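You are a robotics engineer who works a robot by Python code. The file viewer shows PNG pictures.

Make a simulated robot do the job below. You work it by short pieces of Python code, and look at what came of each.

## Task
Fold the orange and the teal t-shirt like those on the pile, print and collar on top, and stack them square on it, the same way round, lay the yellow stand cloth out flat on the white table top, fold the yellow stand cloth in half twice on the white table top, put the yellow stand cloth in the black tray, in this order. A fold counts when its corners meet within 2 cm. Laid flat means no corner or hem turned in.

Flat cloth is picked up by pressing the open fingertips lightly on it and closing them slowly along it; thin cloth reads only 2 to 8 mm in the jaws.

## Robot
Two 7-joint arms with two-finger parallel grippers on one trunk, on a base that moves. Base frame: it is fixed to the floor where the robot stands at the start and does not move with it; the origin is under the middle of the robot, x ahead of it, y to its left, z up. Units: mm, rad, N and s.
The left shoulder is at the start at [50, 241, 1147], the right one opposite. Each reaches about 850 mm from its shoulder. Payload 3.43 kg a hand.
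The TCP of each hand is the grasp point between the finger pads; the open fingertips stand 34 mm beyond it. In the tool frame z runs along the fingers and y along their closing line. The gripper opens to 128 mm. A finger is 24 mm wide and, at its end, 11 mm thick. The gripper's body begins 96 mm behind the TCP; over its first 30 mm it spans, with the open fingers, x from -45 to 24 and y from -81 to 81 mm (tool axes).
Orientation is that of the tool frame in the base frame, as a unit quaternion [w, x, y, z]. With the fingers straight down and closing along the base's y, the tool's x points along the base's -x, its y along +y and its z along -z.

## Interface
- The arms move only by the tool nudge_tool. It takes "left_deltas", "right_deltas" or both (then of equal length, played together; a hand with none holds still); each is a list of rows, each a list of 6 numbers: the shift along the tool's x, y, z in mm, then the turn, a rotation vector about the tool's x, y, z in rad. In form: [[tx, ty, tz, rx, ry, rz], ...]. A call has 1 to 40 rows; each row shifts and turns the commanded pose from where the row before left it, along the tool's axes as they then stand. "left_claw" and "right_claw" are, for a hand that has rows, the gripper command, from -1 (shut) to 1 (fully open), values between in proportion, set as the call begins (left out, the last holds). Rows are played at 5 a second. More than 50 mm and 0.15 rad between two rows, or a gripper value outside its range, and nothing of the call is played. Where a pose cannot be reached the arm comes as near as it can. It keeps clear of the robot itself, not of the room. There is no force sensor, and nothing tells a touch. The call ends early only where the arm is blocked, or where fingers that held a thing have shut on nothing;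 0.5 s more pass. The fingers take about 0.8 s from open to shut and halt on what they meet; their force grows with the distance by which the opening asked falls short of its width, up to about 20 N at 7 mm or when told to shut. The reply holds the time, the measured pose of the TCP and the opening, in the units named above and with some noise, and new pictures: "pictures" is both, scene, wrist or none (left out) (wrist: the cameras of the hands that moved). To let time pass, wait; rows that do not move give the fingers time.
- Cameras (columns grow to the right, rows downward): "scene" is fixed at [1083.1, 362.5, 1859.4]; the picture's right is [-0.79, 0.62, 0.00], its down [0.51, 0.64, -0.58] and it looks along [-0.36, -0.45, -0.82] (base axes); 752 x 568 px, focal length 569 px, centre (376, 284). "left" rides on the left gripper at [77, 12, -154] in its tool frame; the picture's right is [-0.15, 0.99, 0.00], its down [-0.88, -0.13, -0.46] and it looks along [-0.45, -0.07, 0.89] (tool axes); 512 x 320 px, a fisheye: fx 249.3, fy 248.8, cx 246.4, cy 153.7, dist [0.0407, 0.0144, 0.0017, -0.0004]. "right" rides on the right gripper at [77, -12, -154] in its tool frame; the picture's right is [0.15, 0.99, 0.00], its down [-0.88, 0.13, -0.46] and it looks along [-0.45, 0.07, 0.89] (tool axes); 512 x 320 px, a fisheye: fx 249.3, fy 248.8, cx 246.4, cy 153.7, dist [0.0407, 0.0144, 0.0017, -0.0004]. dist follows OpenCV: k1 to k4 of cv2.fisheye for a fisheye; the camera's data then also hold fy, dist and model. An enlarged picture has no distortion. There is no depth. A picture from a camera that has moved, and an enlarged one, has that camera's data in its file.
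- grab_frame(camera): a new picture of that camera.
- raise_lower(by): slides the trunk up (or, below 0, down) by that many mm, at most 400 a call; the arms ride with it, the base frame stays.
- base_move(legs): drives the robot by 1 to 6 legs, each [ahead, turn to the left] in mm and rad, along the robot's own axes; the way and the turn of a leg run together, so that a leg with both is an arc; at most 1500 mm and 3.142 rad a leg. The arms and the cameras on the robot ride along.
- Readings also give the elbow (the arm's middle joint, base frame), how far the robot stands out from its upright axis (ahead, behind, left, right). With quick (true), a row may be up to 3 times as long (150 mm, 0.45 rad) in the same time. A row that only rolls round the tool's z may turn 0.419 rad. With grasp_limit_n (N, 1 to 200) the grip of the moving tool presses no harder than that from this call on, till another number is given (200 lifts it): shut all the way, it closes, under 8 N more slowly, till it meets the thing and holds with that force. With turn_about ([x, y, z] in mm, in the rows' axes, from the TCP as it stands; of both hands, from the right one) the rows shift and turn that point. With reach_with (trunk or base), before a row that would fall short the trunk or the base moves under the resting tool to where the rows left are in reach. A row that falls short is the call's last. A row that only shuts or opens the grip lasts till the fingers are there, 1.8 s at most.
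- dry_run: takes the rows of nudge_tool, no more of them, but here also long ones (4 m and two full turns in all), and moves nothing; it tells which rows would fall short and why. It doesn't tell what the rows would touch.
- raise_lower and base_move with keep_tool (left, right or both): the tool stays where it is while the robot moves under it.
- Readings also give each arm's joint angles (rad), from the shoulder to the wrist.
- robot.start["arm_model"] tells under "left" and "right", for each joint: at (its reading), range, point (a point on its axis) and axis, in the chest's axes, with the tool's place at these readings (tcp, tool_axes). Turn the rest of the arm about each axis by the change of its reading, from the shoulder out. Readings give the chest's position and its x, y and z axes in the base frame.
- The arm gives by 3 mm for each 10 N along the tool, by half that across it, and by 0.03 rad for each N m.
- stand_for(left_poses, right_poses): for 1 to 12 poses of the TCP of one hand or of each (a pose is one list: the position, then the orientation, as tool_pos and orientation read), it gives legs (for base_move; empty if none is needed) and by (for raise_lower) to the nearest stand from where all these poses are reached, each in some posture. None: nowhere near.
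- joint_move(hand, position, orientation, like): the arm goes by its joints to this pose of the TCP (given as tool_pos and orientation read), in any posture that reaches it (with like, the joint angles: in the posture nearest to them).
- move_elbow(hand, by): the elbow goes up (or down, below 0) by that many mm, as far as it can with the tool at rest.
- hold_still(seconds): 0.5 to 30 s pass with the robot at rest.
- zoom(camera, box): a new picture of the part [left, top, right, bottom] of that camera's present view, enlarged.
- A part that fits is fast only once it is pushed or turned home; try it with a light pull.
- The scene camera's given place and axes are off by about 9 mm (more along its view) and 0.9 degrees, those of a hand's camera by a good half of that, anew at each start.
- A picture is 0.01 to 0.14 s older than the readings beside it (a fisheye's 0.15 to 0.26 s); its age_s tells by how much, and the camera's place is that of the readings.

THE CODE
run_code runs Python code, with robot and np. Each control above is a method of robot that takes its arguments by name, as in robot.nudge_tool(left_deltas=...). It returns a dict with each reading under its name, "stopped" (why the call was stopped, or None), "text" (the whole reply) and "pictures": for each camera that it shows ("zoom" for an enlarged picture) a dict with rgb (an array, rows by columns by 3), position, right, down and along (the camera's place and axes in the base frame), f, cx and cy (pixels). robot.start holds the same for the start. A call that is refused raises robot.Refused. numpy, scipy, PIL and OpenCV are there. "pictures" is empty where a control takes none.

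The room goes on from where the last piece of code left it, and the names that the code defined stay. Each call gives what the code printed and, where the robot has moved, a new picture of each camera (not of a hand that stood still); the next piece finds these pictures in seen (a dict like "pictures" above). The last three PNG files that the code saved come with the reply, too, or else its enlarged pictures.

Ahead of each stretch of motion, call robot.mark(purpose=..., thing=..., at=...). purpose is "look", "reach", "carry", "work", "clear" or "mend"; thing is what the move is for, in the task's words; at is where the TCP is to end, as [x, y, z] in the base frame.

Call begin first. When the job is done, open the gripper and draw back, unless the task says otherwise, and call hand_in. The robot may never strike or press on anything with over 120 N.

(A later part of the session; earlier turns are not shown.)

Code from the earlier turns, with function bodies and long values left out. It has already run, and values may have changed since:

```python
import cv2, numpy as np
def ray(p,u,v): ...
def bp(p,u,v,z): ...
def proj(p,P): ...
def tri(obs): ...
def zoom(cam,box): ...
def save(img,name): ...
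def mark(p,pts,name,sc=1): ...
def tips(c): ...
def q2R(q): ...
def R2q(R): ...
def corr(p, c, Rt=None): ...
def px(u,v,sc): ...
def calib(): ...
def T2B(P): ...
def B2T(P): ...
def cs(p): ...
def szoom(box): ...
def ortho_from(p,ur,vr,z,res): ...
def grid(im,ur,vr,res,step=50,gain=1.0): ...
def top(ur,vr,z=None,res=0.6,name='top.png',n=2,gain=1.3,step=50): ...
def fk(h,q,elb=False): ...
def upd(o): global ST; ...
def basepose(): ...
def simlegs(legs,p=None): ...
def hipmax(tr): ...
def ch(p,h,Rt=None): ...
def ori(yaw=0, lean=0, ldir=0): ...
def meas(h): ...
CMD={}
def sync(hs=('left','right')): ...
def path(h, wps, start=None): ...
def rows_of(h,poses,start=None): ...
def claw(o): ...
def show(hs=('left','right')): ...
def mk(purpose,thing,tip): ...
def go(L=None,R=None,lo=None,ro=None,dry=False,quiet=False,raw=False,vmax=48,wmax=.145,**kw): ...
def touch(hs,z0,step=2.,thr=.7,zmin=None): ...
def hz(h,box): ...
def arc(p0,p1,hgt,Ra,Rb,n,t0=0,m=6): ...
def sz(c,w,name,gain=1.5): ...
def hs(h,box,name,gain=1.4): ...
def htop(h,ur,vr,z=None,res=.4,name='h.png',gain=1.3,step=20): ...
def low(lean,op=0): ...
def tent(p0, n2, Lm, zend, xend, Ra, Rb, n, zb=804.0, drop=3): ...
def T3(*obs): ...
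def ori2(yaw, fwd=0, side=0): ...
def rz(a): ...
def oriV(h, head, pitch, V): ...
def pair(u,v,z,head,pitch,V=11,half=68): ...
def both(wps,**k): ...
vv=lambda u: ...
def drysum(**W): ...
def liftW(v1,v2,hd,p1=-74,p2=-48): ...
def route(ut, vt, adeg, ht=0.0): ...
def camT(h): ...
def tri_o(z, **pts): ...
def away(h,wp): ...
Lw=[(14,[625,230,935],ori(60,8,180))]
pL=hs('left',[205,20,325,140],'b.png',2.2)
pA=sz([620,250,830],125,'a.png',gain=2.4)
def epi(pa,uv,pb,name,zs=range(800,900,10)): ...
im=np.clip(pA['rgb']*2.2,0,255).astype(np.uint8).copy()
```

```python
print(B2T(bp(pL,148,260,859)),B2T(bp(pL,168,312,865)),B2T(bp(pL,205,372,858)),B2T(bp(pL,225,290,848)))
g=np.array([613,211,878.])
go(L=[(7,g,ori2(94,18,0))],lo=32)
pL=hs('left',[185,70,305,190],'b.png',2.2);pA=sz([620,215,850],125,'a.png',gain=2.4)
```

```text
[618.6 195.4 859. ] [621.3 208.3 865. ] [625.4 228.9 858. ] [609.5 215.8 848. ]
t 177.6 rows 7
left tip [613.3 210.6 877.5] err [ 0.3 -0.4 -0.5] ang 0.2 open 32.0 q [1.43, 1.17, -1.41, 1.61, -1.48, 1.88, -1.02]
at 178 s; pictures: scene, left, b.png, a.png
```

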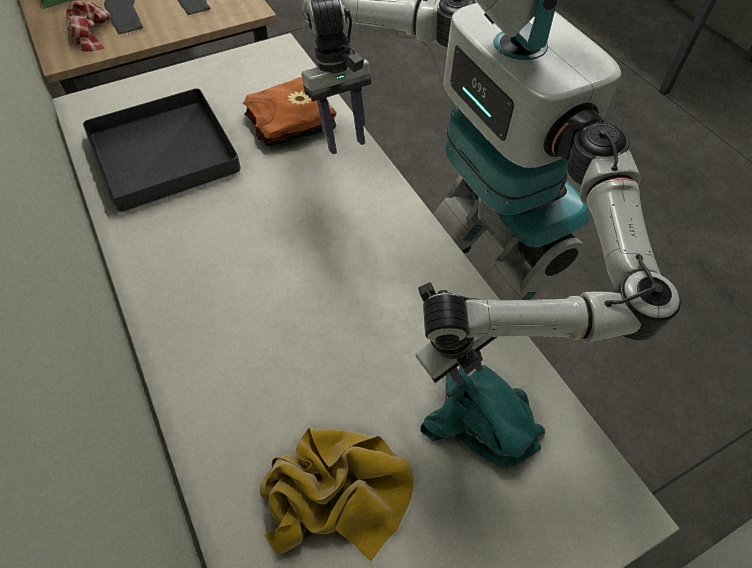

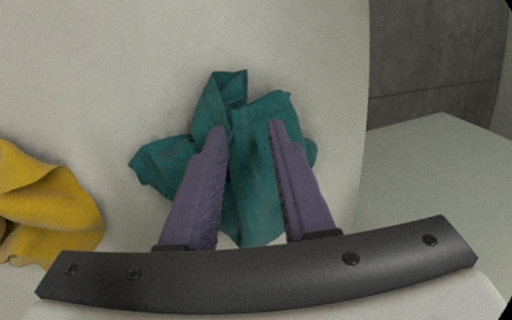

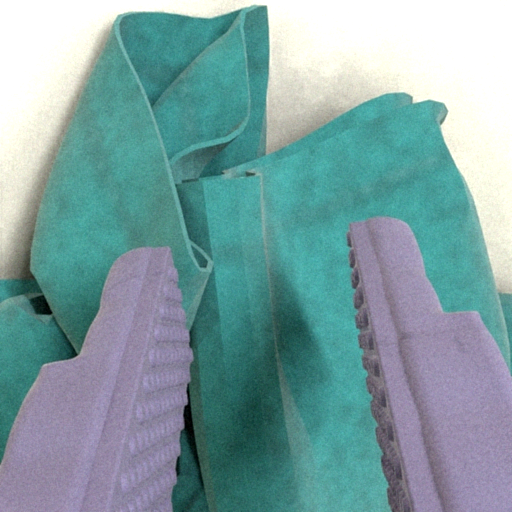

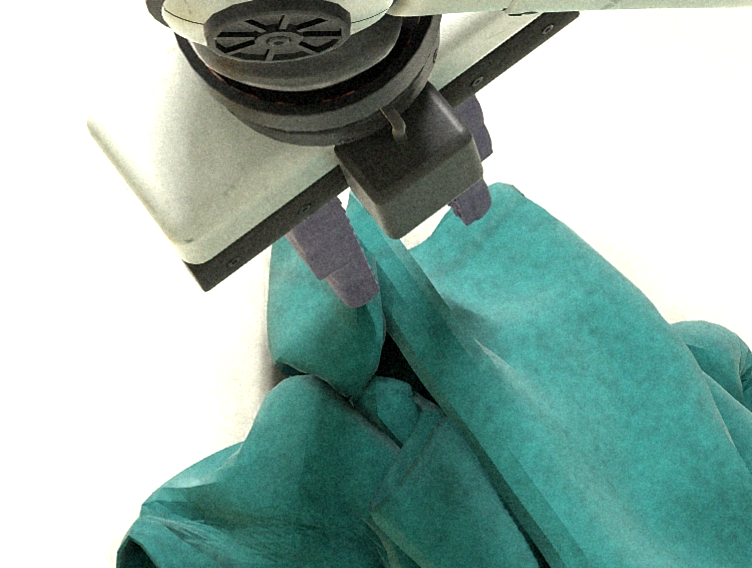

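```python
go(L=[(2,[606,211,874],None),(6,[604,211,845],None)])
pL=hs('left',[185,70,305,190],'a.png',2.2)
go(L=[(1,None,None)],lo=0,grasp_limit_n=10)
pL=hs('left',[185,70,305,190],'b.png',2.2)
```

```text
t 179.2 rows 6
left tip [604.1 210.5 844.8] err [ 0.1 -0.5 -0.2] ang 0.2 open 32.0 q [1.36, 1.19, -1.43, 1.65, -1.51, 1.8, -1.02]
t 181.6 rows 1
left tip [604.  210.7 844.8] err [ 0.  -0.3 -0.2] ang 0.3 open 2.0 q [1.36, 1.19, -1.43, 1.65, -1.51, 1.8, -1.02]
at 182 s; pictures: scene, left, a.png, b.png
```

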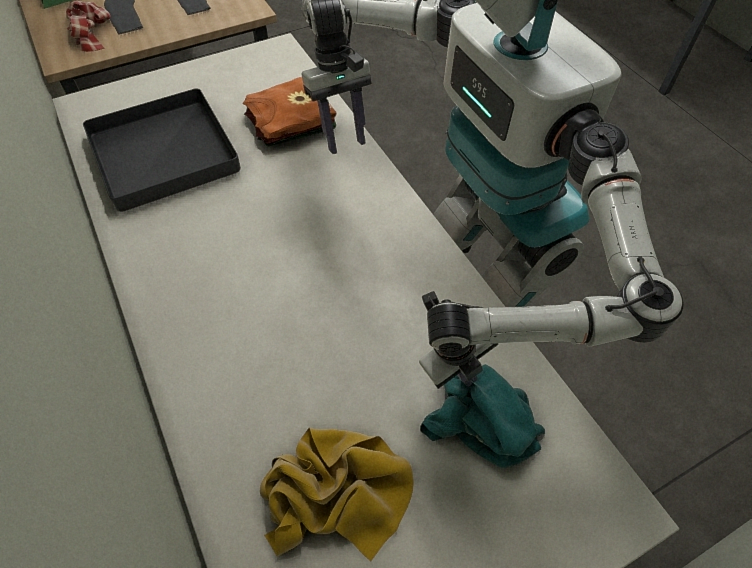

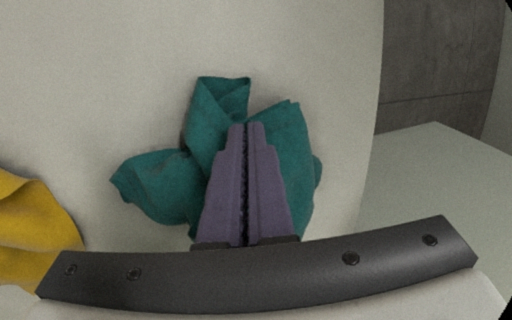

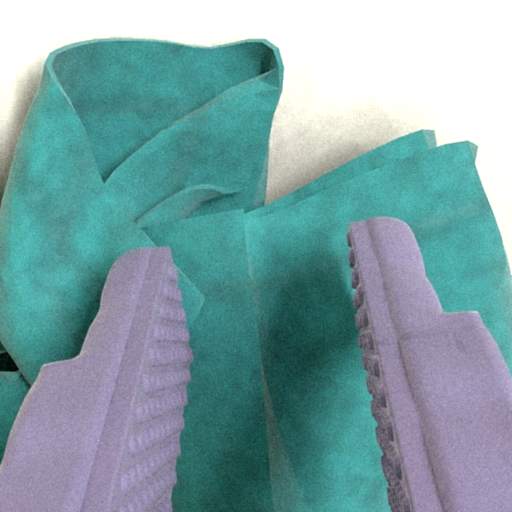

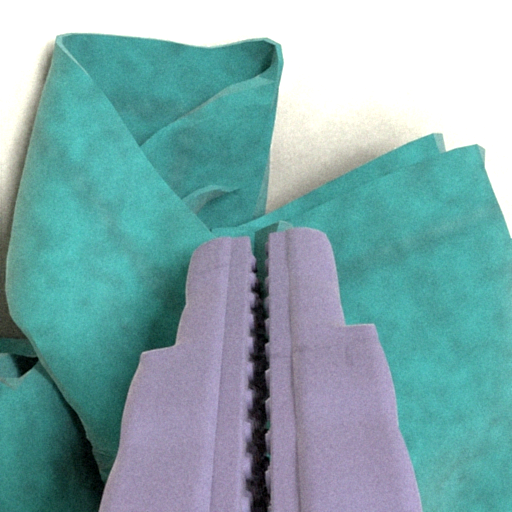

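```python
mk('work','teal t-shirt',[600,0,1300])
go(L=[(7,[604,190,940],ori2(90,8,0))],grasp_limit_n=20)
pL=hs('left',[150,40,340,230],'b.png',2.2);pA=sz([620,215,880],160,'a.png',gain=2.4)
```

```text
t 183.4 rows 7
left tip [604.  189.8 939.7] err [ 0.  -0.2 -0.3] ang 0.4 open 2.0 q [1.5, 1.27, -1.28, 1.85, -1.44, 1.91, -0.96]
at 184 s; pictures: scene, left, b.png, a.png
```

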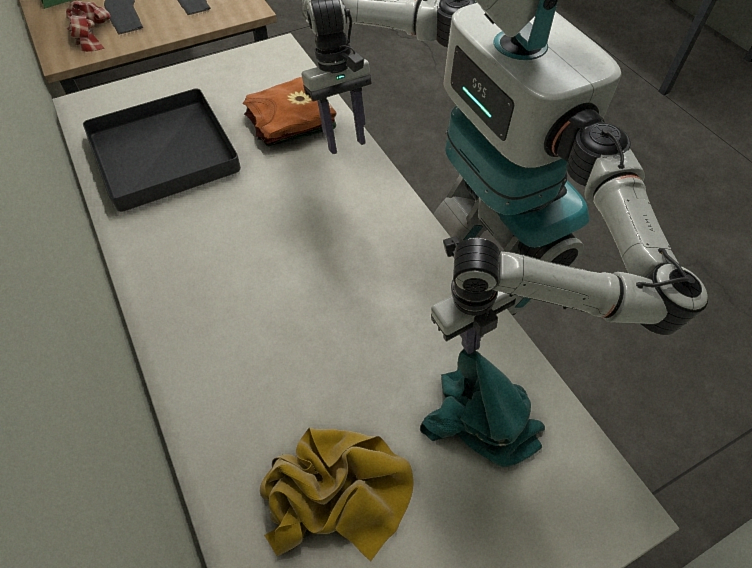

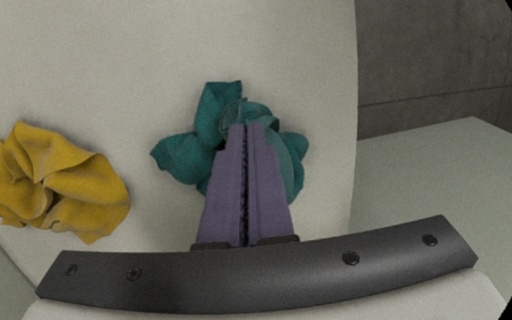

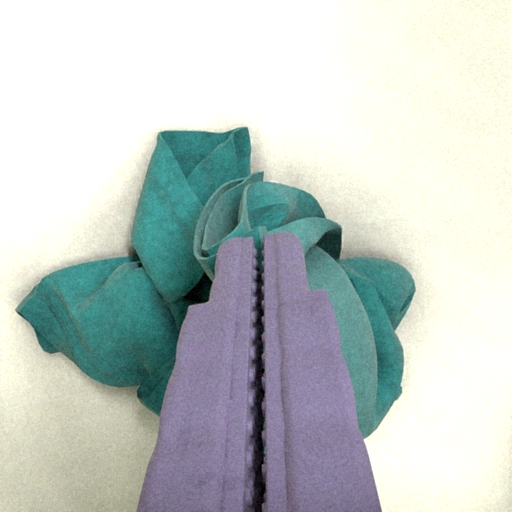

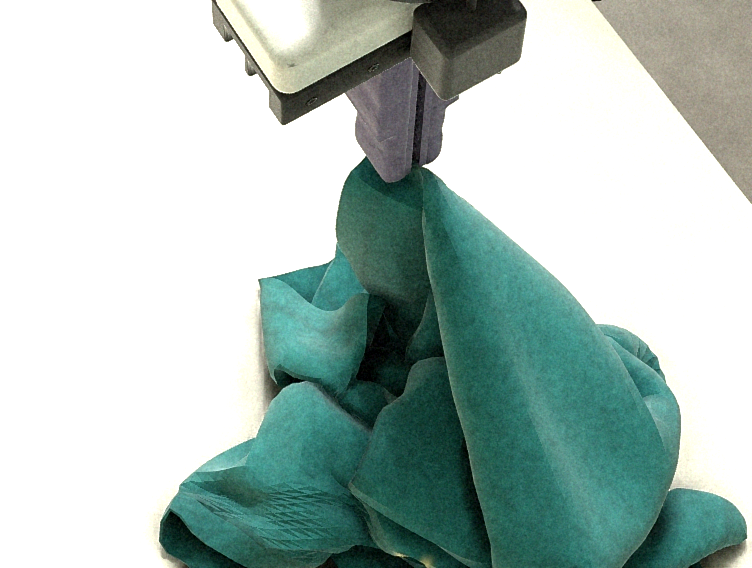

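```python
Lw=[(7,[600,160,1110],oriV('left',0,-8,22)),(14,[592,70,1290],oriV('left',0,-15,42)),(21,[590,-70,1390],oriV('left',0,-15,50))]
Rw=[(21,[560,-430,1040],oriV('right',0,-5,55))]
d=drysum(L=Lw,R=Rw);print(d)
if 'every' in d:
    go(L=Lw,R=Rw,ro=70)
    pA=sz([590,-70,1080],330,'a.png',gain=2.2);pR=hs('right',[100,0,400,240],'b.png',1.8)
```

```text
every row is in reach
t 188.4 rows 21
left tip [ 589.9  -70.8 1389.9] err [-0.1 -0.8 -0.1] ang 0.2 open 2.0 q [2.19, 0.75, -0.93, 1.34, -0.85, 1.76, -0.47]
right tip [ 560.4 -430.1 1039.7] err [ 0.4 -0.1 -0.3] ang 0.5 open 70.0 q [0.99, 1.64, -0.84, 2.03, -0.59, 1.28, -1.31]
at 189 s; pictures: scene, right, left, a.png, b.png
```

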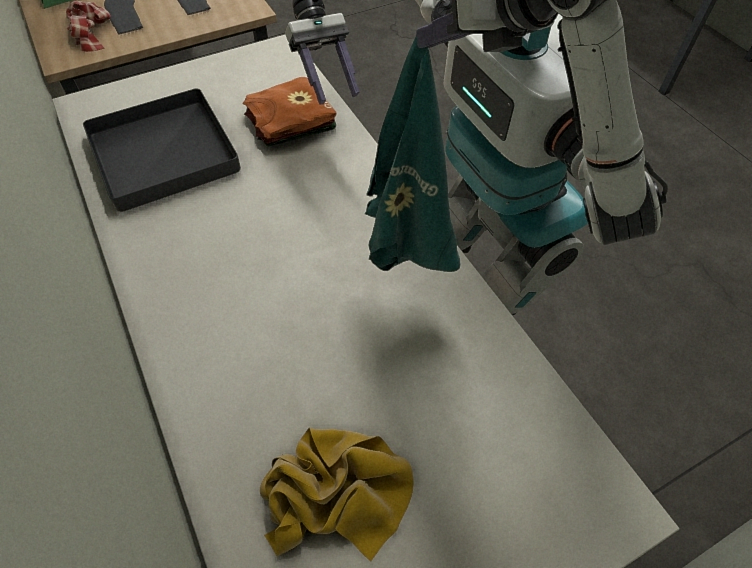

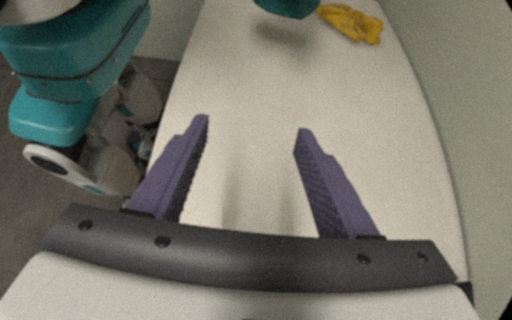

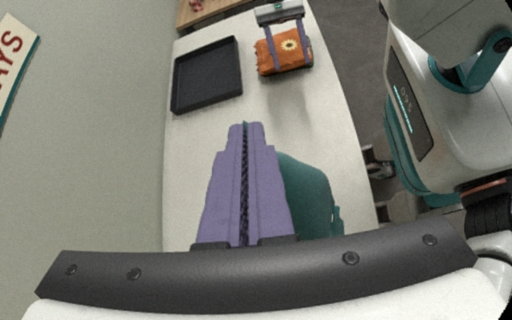

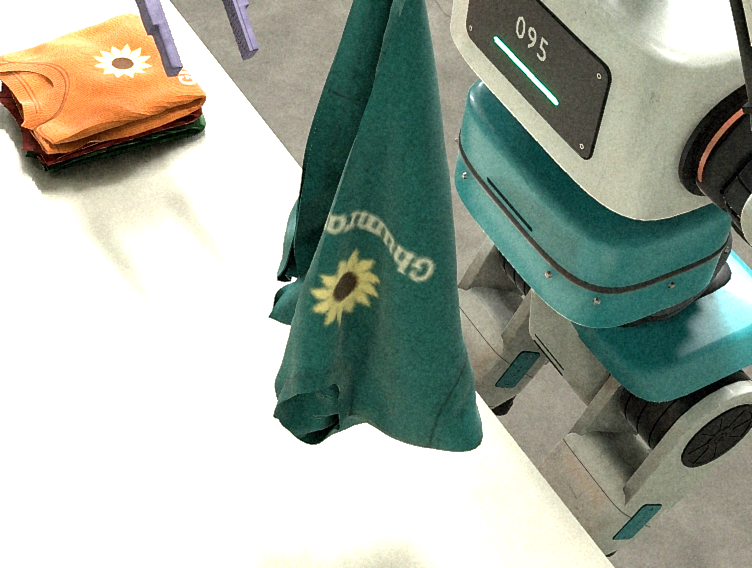

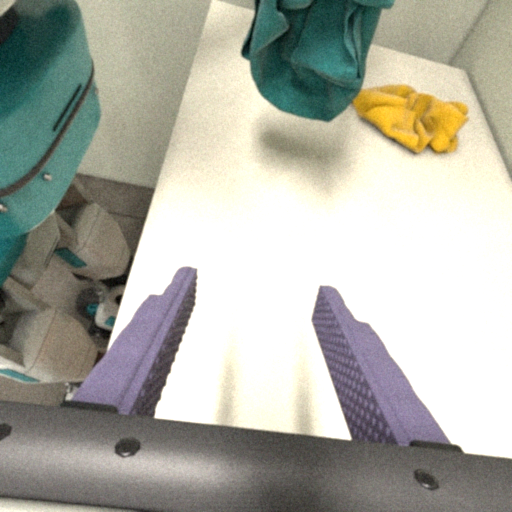

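```python
Rw=[(10,[600,-270,1070],oriV('right',0,0,88))]
d=drysum(R=Rw);print(d)
if 'every' in d:
    mk('reach','teal t-shirt',[620,-130,1060]);go(R=Rw)
    pA=sz([600,-90,1080],200,'a.png',gain=2.4);pR=hs('right',[140,0,380,200],'b.png',1.8);pB=sz([590,-70,1300],200,'c.png',gain=2.4)
```

```text
every row is in reach
t 192.5 rows 10
right tip [ 600.3 -270.3 1069.8] err [ 0.3 -0.3 -0.2] ang 0.3 open 70.0 q [0.84, 1.22, -0.94, 2.04, -0.32, 0.86, -1.48]
at 193 s; pictures: scene, right, a.png, b.png, c.png
```

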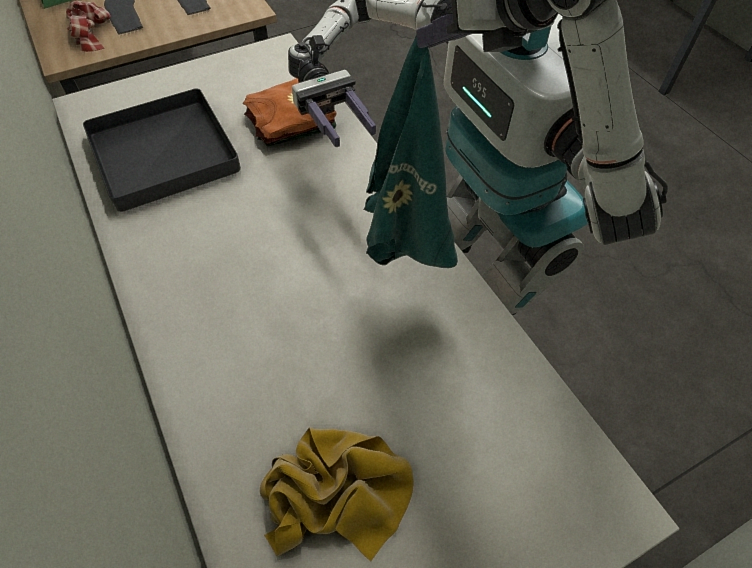

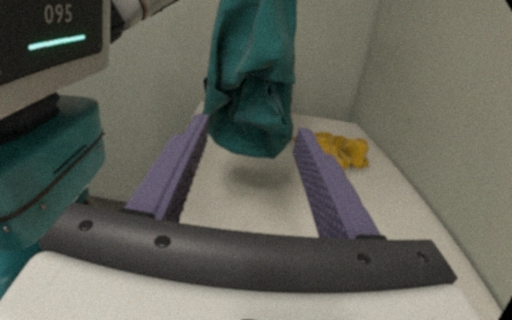

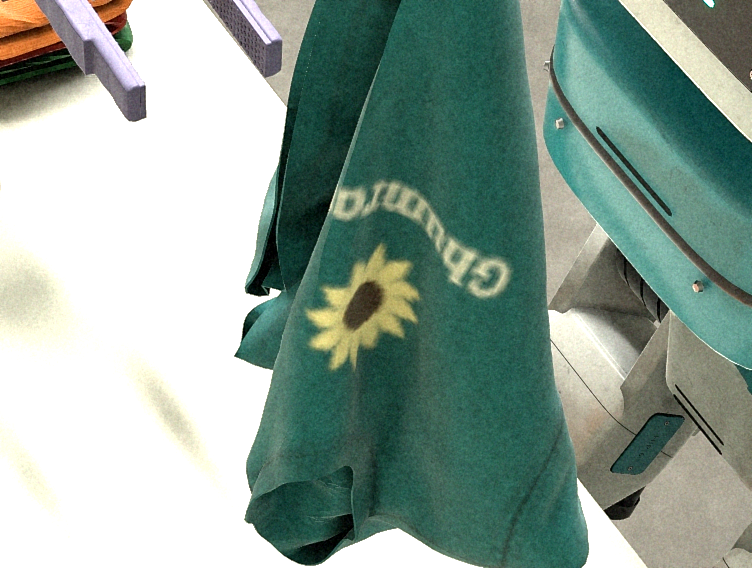

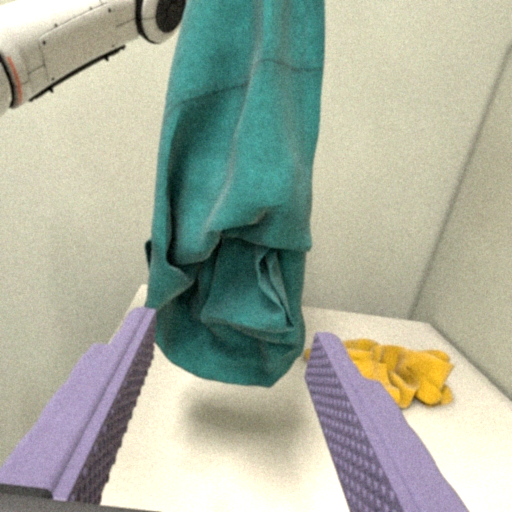

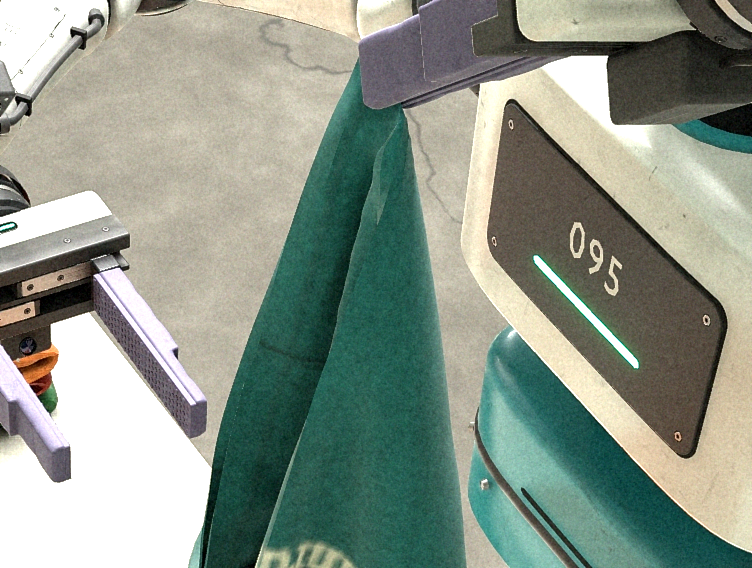

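```python
def epiv(pa,uvs,pb,name,axis=1,vals=range(-180,21,20),gain=2.2,crop=None,sc=2):
    im=cv2.resize(np.clip(pb['rgb']*float(gain),0,255).astype(np.uint8),None,fx=sc,fy=sc,interpolation=cv2.INTER_CUBIC)
    cols=[(255,0,0),(0,0,255),(255,0,255),(0,0,0),(255,128,0),(128,0,255)]
    for uv,col in zip(uvs,cols):
        o,d=ray(pa,*uv);o=B2T(o);d=B2T(d)
        for x in vals:
            P=o+d*(x-o[axis])/d[axis];q=proj(pb,T2B(P))*sc
            cv2.circle(im,(int(q[0]),int(q[1])),3,col,-1);cv2.putText(im,str(x),(int(q[0])+4,int(q[1])-2),0,.42,col,1)
    if crop: im=im[crop[1]*sc:crop[3]*sc,crop[0]*sc:crop[2]*sc]
    save(im,name)
def at(pa,uv,x,axis=1):
    o,d=ray(pa,*uv);o=B2T(o);d=B2T(d);return o+d*(x-o[axis])/d[axis]
pR2=hs('right',[195,0,315,165],'b.png',2.0)
epiv(pR,[(310,248),(200,320),(297,333),(147,305),(270,385),(320,68)],pA,'a.png',crop=[150,0,700,568])
for uv in[(310,248),(200,320),(297,333),(147,305),(270,385),(320,68)]:print(at(pR,uv,-120))
```

```text
[ 656.9 -120.  1089. ]
[ 582.3 -120.  1019.9]
[ 662.8 -120.  1020.4]
[ 538.7 -120.  1026.3]
[ 650.5 -120.   968.5]
[ 636.7 -120.  1197.6]
at 193 s; pictures: b.png, a.png
```

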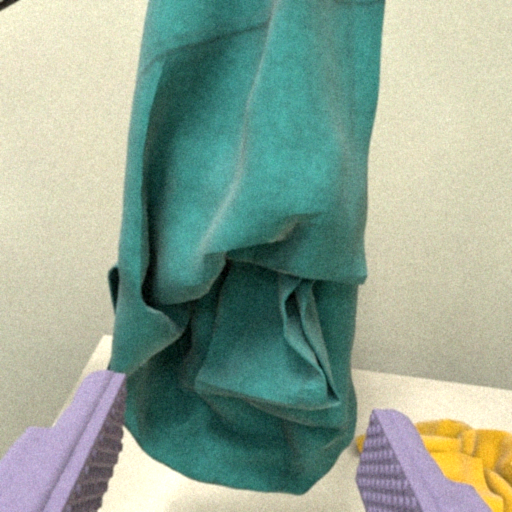

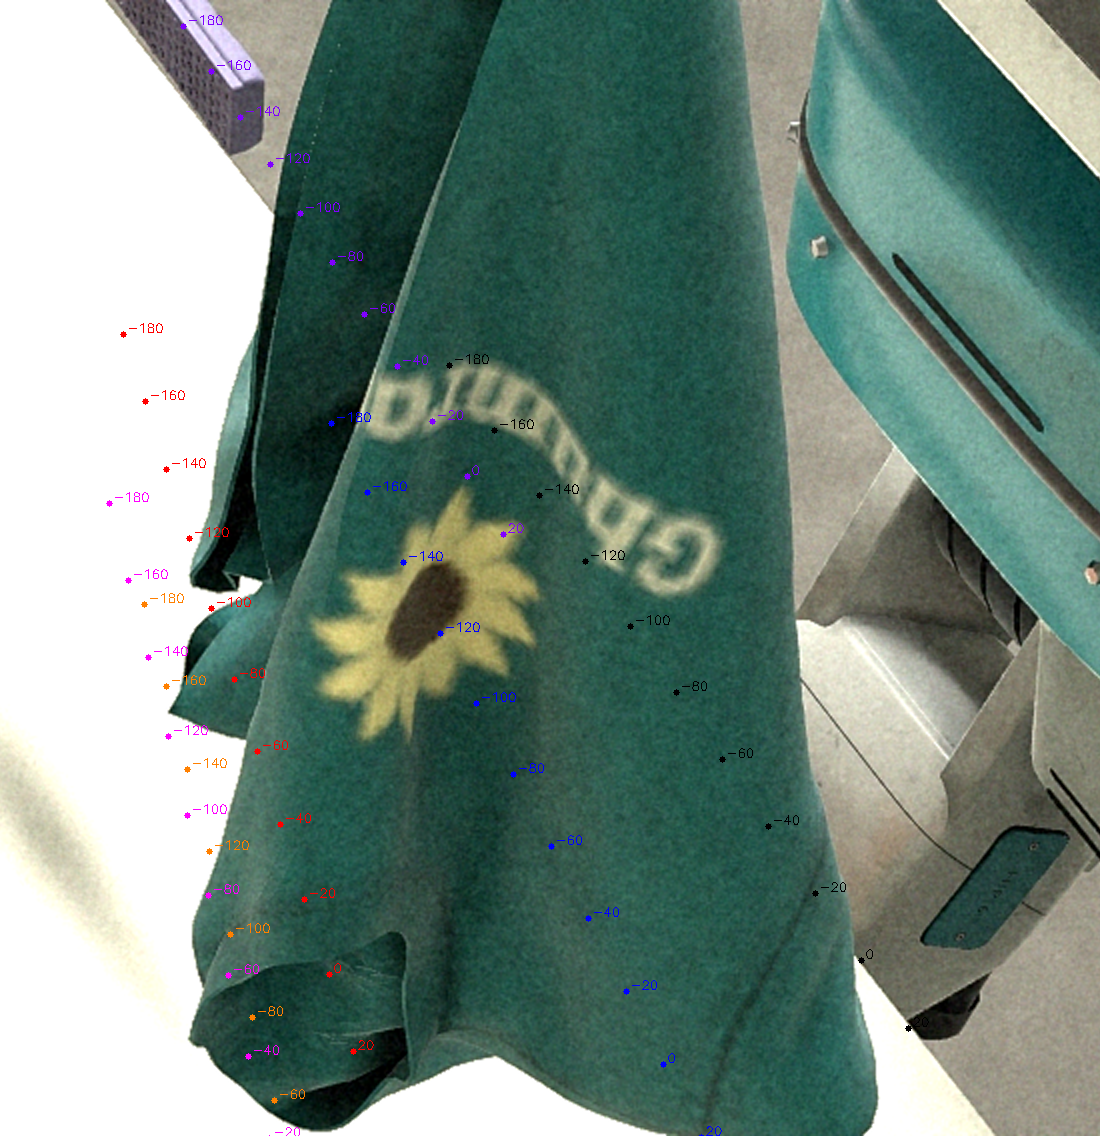

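```python
pA=sz([590,-40,980],150,'c.png',gain=2.6)
pR2=hs('right',[190,60,310,180],'b.png',2.0)
```

```text
at 193 s; pictures: c.png, b.png
```

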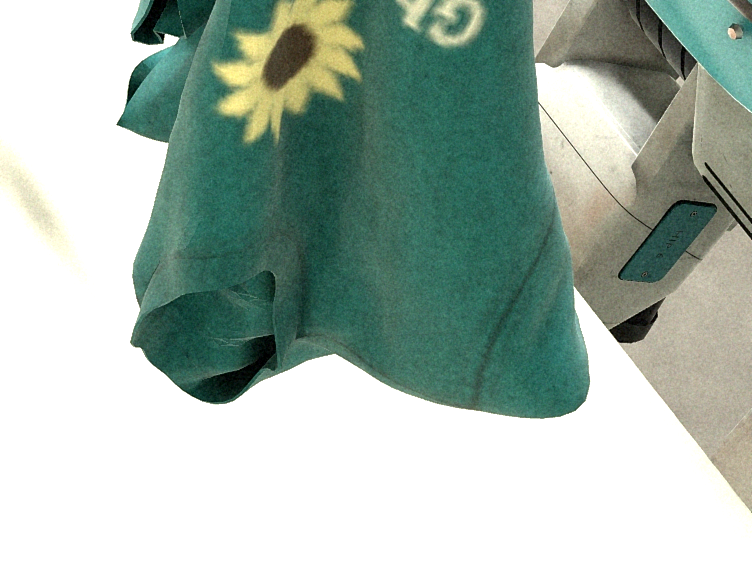

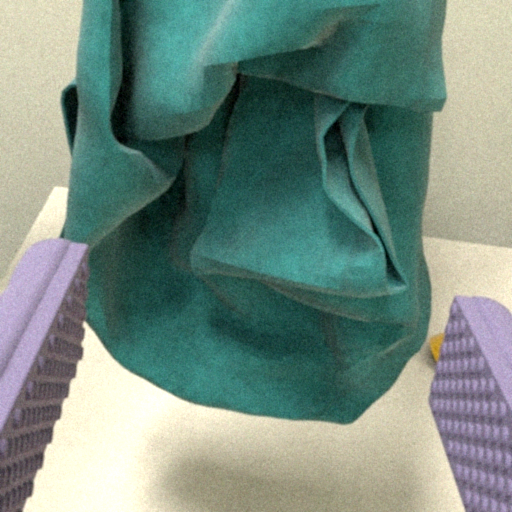

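```python
uvs=[(480,410),(575,412),(220,403),(335,355),(135,345),(555,215)]
epiv(pA,uvs,pR2,'a.png',axis=2,vals=range(900,1101,20),sc=2)
for uv in uvs: print(uv,[at(pA,uv,z,2) for z in(940,980,1020,1060)])
```

```text
(480, 410) [array([567. ,   8.1, 940. ]), array([586.3,  31.7, 980. ]), array([ 605.7,   55.3, 1020. ]), array([ 625.,   79., 1060.])]
(575, 412) [array([534. ,  26.2, 940. ]), array([554.8,  49.1, 980. ]), array([ 575.6,   71.9, 1020. ]), array([ 596.4,   94.7, 1060. ])]
(220, 403) [array([656.9, -42.3, 940. ]), array([672.2, -16.4, 980. ]), array([ 687.6,    9.5, 1020. ]), array([ 703. ,   35.3, 1060. ])]
(335, 355) [array([604.4, -42.3, 940. ]), array([622. , -16.4, 980. ]), array([ 639.7,    9.5, 1020. ]), array([ 657.4,   35.4, 1060. ])]
(135, 345) [array([673.3, -83.6, 940. ]), array([687.9, -55.8, 980. ]), array([ 702.6,  -28.1, 1020. ]), array([ 717.2,   -0.4, 1060. ])]
(555, 215) [array([486. , -64.3, 940. ]), array([508.9, -37.4, 980. ]), array([ 531.8,  -10.6, 1020. ]), array([ 554.8,   16.3, 1060. ])]
at 193 s; pictures: a.png
```

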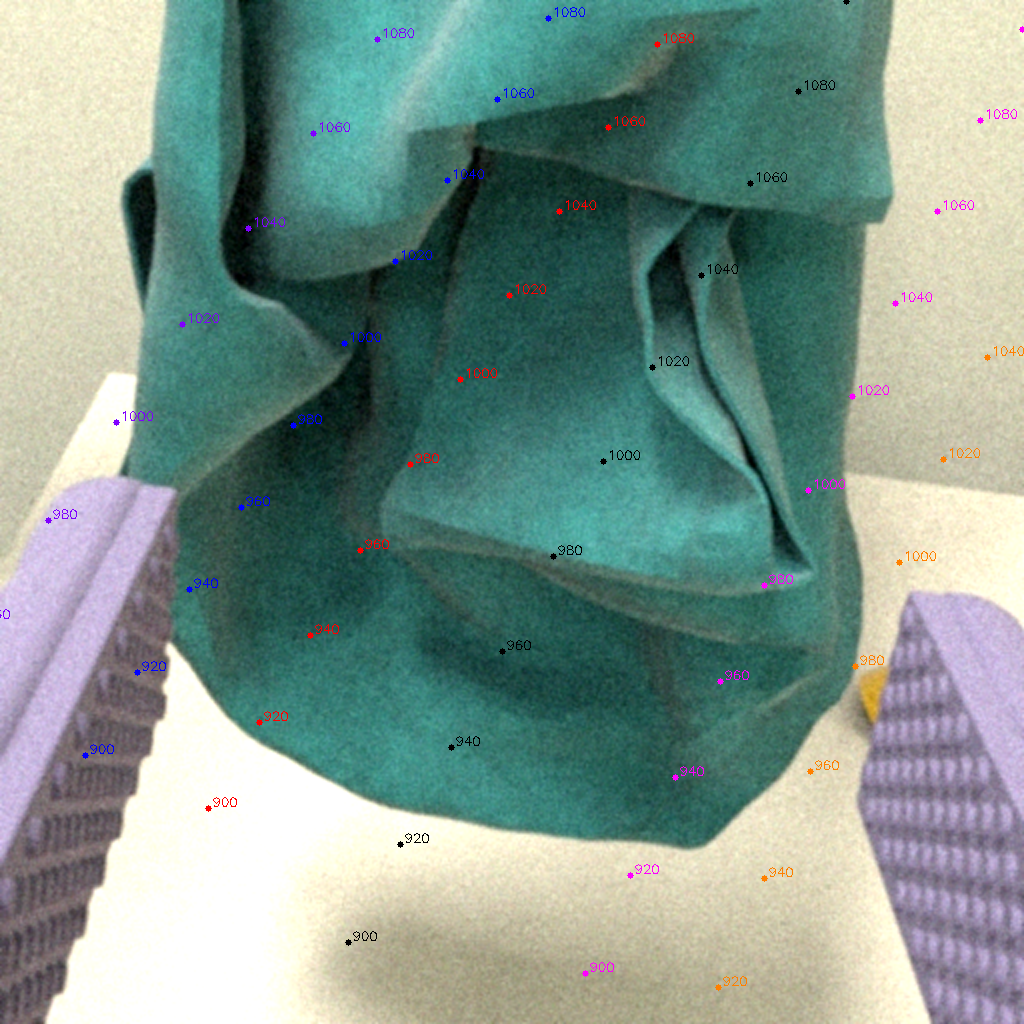

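```python
p,Q=CMD['left']
Qn=ori(12,42,125)
print(Q,'\n',Qn)
Lw=[(14,[620,-70,1390],Qn)]
d=drysum(L=Lw);print(d)
if 'every' in d:
    mk('work','teal t-shirt',[620,-70,1390]);go(L=Lw,R=[(14,[590,-275,1075],None)])
    pA=sz([600,-90,1080],200,'a.png',gain=2.4);pR=hs('right',[150,0,350,180],'b.png',2.0)
```

```text
[[-0.2 -1.   0.2]
 [-0.6  0.  -0.8]
 [ 0.7 -0.3 -0.6]] 
 [[-0.9 -0.1  0.4]
 [-0.3  0.8 -0.5]
 [-0.3 -0.6 -0.7]]
every row is in reach
t 195.7 rows 14
left tip [ 619.5  -70.5 1389.8] err [-0.5 -0.5 -0.2] ang 0.3 open 2.0 q [2.33, 0.64, -1.04, 1.3, -1.08, 1.86, -1.8]
right tip [ 590.7 -275.1 1074.8] err [ 0.7 -0.1 -0.2] ang 0.3 open 70.0 q [0.83, 1.26, -0.92, 2.07, -0.3, 0.85, -1.49]
at 196 s; pictures: scene, right, left, a.png, b.png
```

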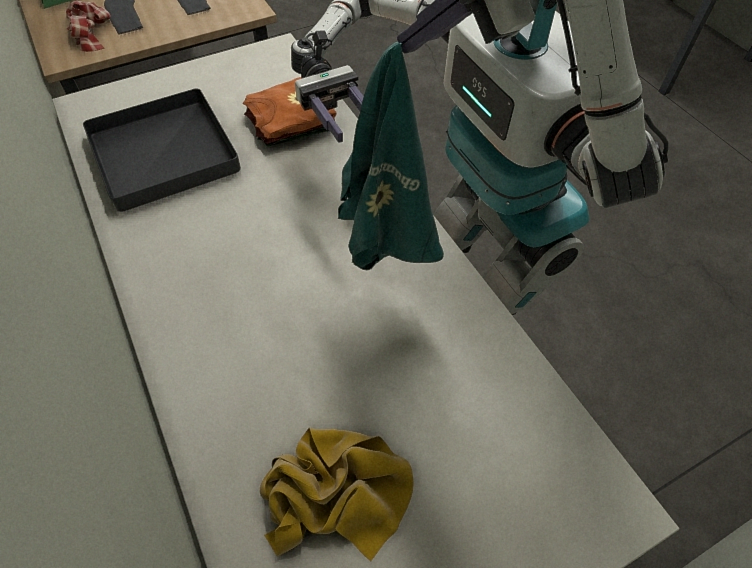

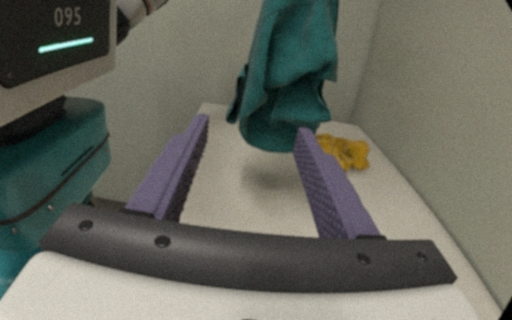

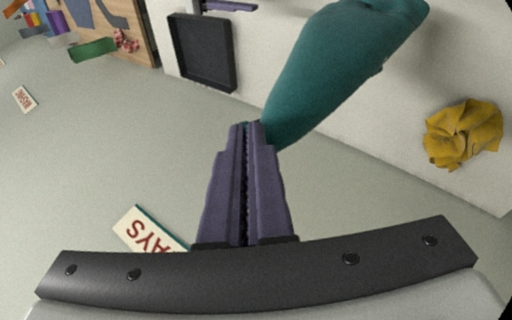

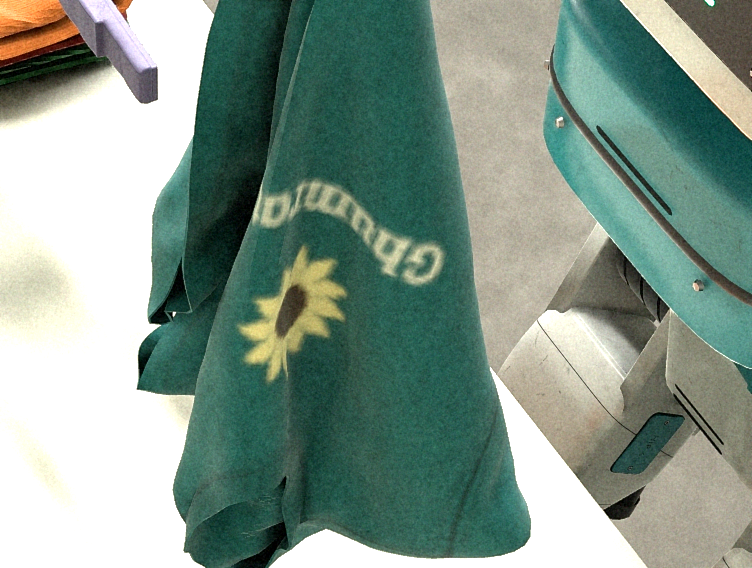

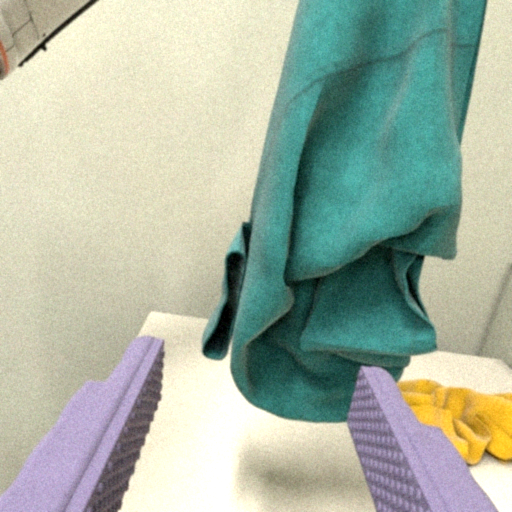

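```python
Lw=[(12,[530,-170,1390],ori(-30,35,110))]
Rw=[(12,[660,-340,1085],oriV('right',35,0,88))]
d=drysum(L=Lw,R=Rw);print(d)
if 'every' in d:
    mk('reach','teal t-shirt',[580,-230,1095]);go(L=Lw,R=Rw)
    pA=sz([570,-200,1080],180,'a.png',gain=2.4);pR=hs('right',[150,0,350,180],'b.png',2.0)
```

```text
every row is in reach
t 200.1 rows 12
left tip [ 529.7 -170.2 1389.6] err [-0.3 -0.2 -0.4] ang 0.3 open 2.0 q [2.4, 0.39, -0.99, 1.27, -0.92, 1.89, -2.22]
right tip [ 661.1 -340.8 1085. ] err [ 1.1 -0.8  0. ] ang 0.2 open 70.0 q [1.25, 0.61, -1.02, 0.91, -0.42, 1.99, -1.46]
at 201 s; pictures: scene, right, left, a.png, b.png
```

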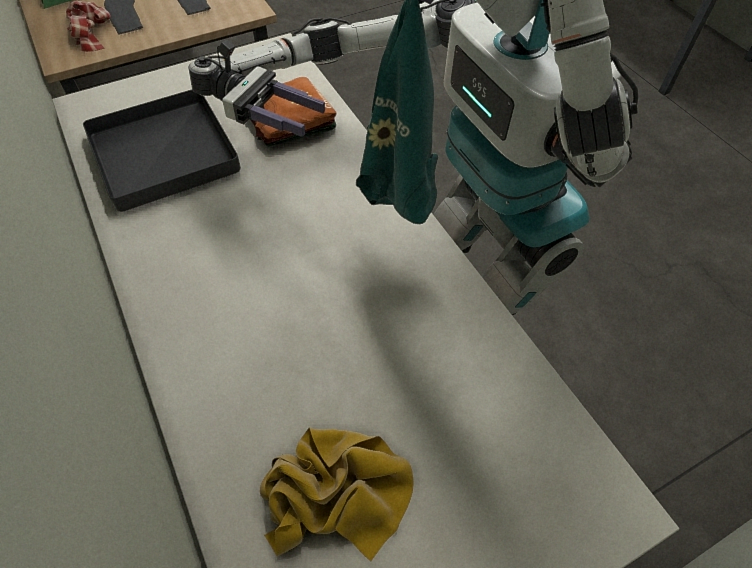

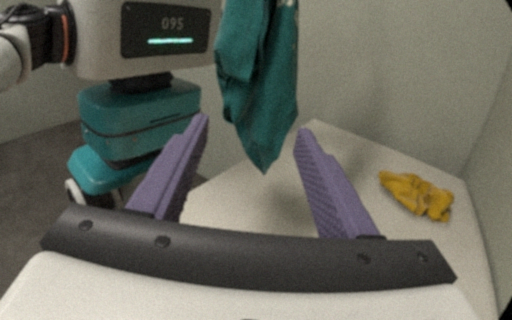

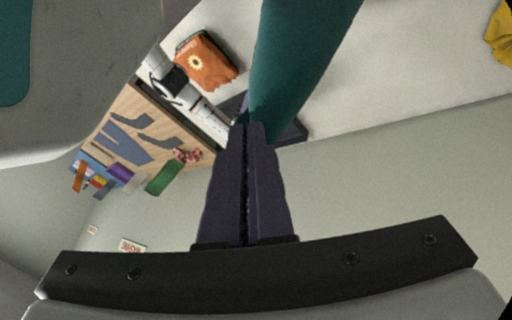

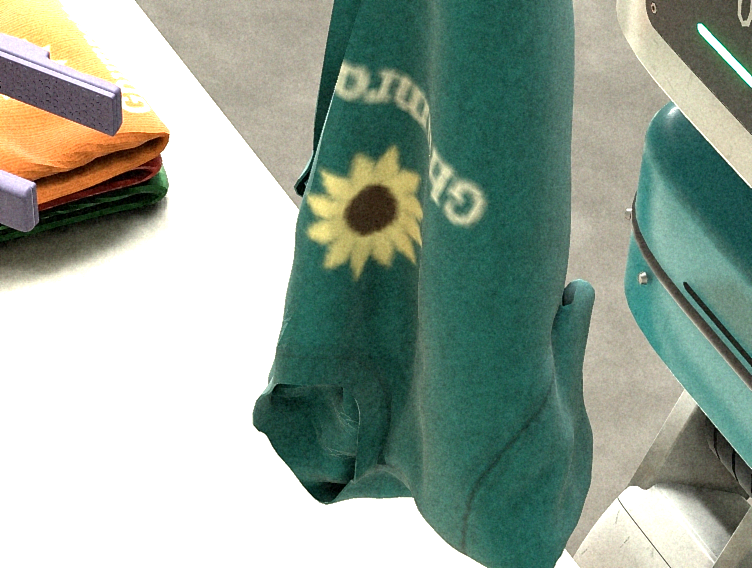

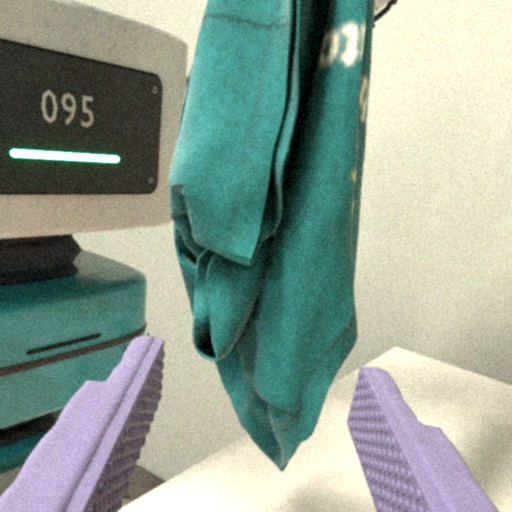

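```python
print(T3((pR,250,263),(pA,297,190)))
epiv(pR,[(250,263),(277,225),(272,165),(185,200)],pA,'a.png',vals=range(-290,-169,10),crop=[200,0,450,300],sc=3)
pR2=hs('right',[205,10,295,110],'b.png',2.0)
for uv in[(250,263),(277,225),(272,165),(185,200)]:print([at(pR,uv,v) for v in(-250,-230,-210)])
```

```text
(array([ 587.8, -249.9, 1103.9]), [np.float64(1.6), np.float64(1.6)])
[array([ 589.2, -250. , 1103. ]), array([ 575.9, -230. , 1097.8]), array([ 562.5, -210. , 1092.5])]
[array([ 602.4, -250. , 1125.5]), array([ 590.2, -230. , 1122.1]), array([ 577.9, -210. , 1118.7])]
[array([ 594.1, -250. , 1152.2]), array([ 581.2, -230. , 1151. ]), array([ 568.2, -210. , 1149.7])]
[array([ 539.6, -250. , 1126.2]), array([ 522.2, -230. , 1122.8]), array([ 504.9, -210. , 1119.5])]
at 202 s; pictures: a.png, b.png
```

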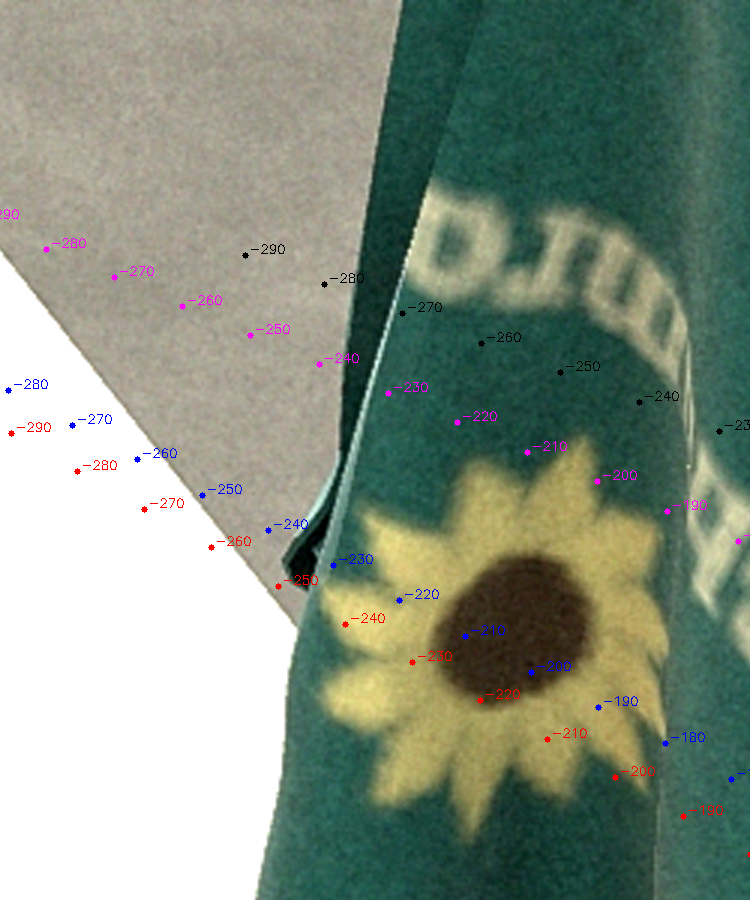

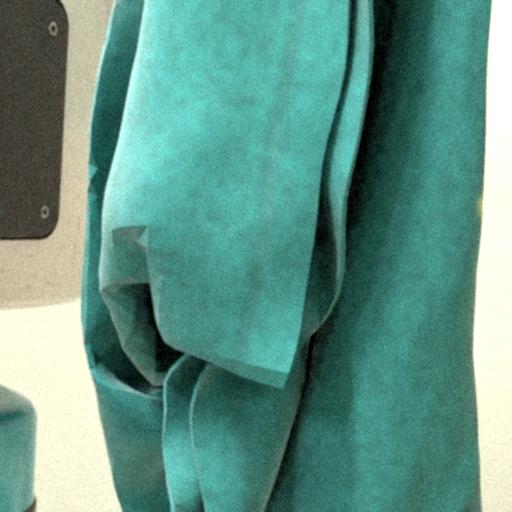

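```python
f_=np.array([-.574,.819,0]);l_=np.array([.819,.574,0])
gB=np.array([591,-243,1117.])+f_*16-l_*6
Rw=[(7,gB-f_*42,oriV('right',38,0,88))]
d=drysum(R=Rw);print(d)
if 'every' in d:
    go(R=Rw,ro=42)
    pA=sz([570,-220,1100],125,'a.png',gain=2.4);pR=hs('right',[195,60,315,180],'b.png',2.0)
```

```text
every row is in reach
t 204.1 rows 7
right tip [ 601.7 -267.9 1117.6] err [ 0.7 -0.2  0.6] ang 0.6 open 42.2 q [1.21, 0.67, -1.02, 1.35, -0.36, 1.69, -1.33]
at 205 s; pictures: scene, right, a.png, b.png
```

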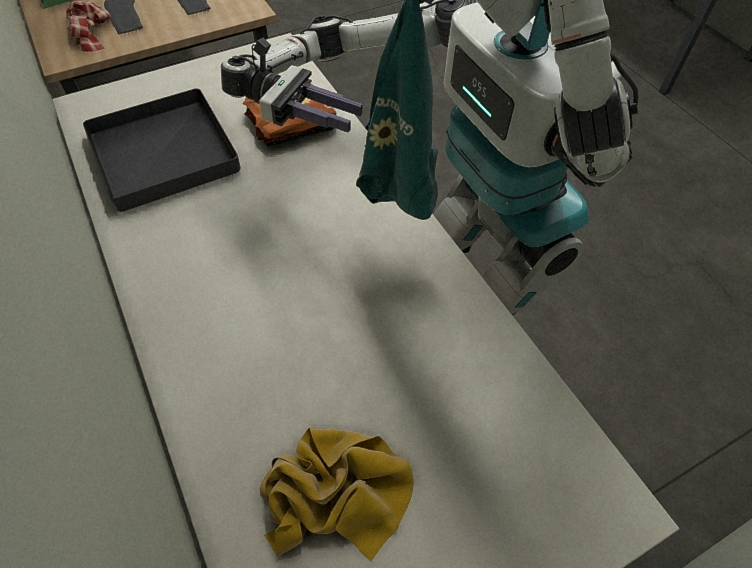

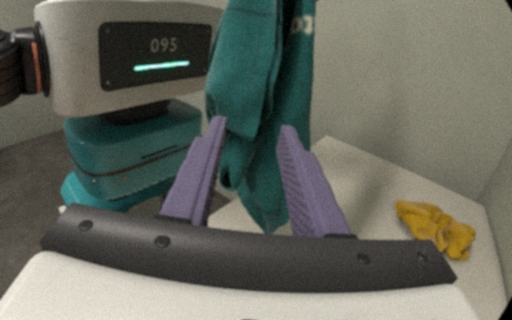

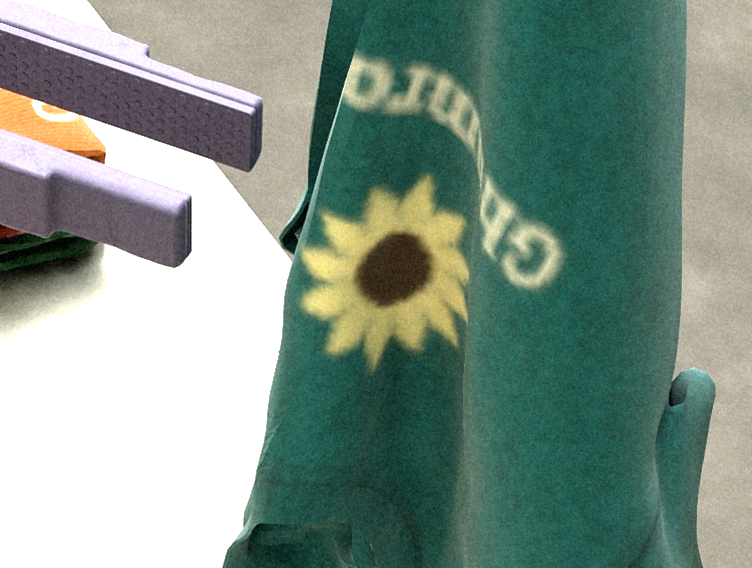

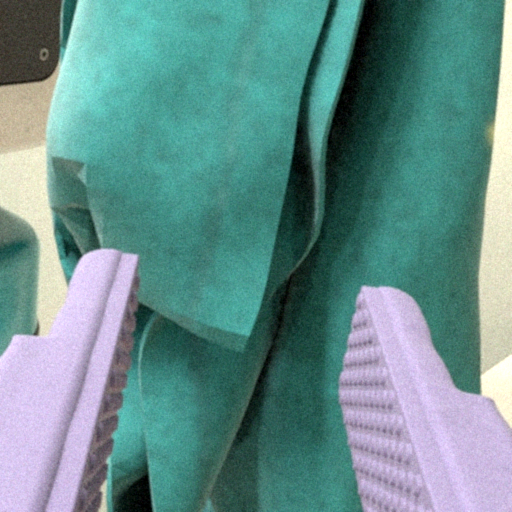

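```python
go(R=[(6,gB+l_*3+f_*1,None)])
pA=sz([570,-220,1100],125,'a.png',gain=2.4);pR=hs('right',[195,60,315,180],'b.png',2.0)
```

```text
t 206.1 rows 6
right tip [ 579.6 -231.  1117. ] err [ 0.8 -0.2 -0. ] ang 0.5 open 42.2 q [1.18, 0.65, -1.02, 1.48, -0.38, 1.56, -1.31]
at 207 s; pictures: scene, right, a.png, b.png
```

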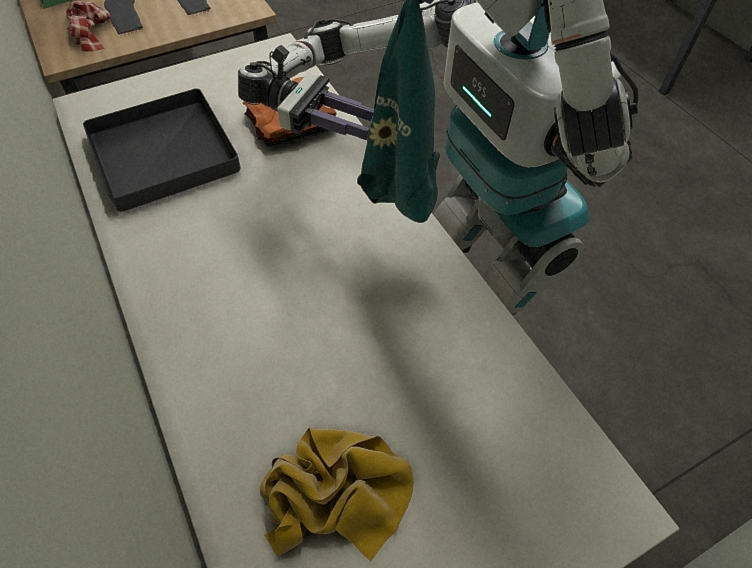

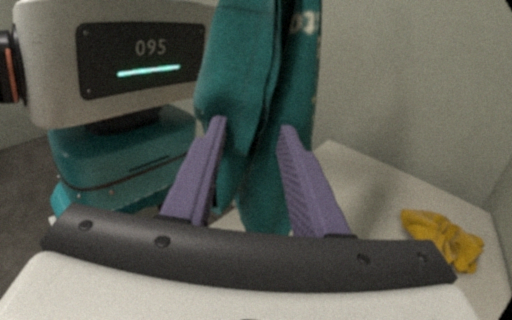

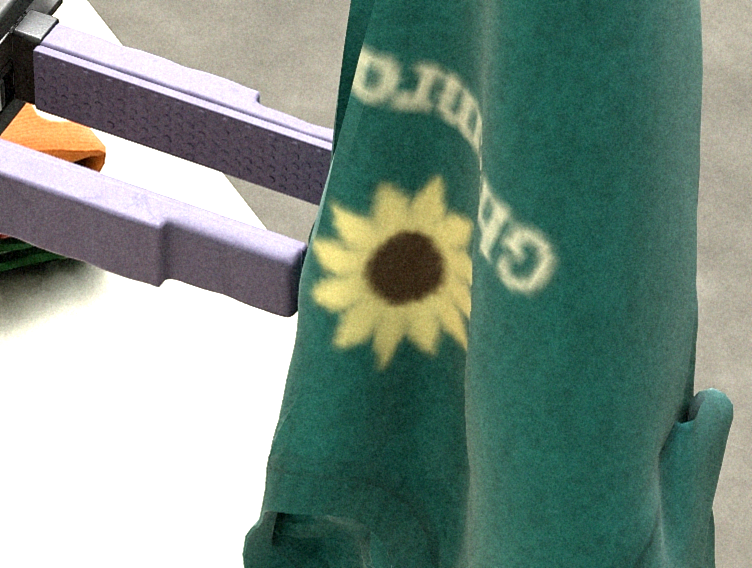

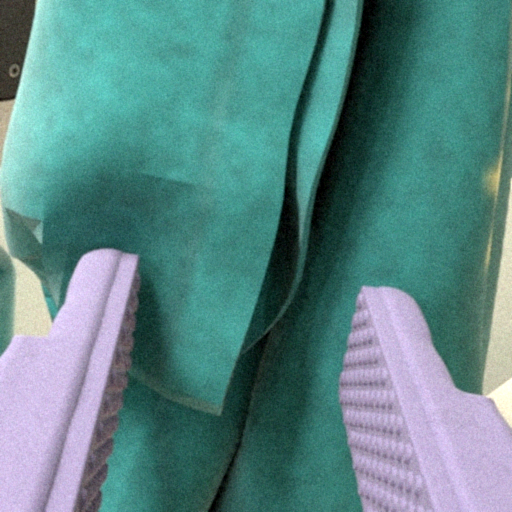

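```python
go(R=[(1,None,None)],ro=0,grasp_limit_n=15)
pR=hs('right',[195,60,315,180],'b.png',2.0)
```

```text
t 209.1 rows 1
right tip [ 579.9 -231.  1117. ] err [ 1.1 -0.2  0. ] ang 0.2 open 3.1 q [1.19, 0.65, -1.02, 1.47, -0.38, 1.57, -1.31]
at 209 s; pictures: scene, right, b.png
```

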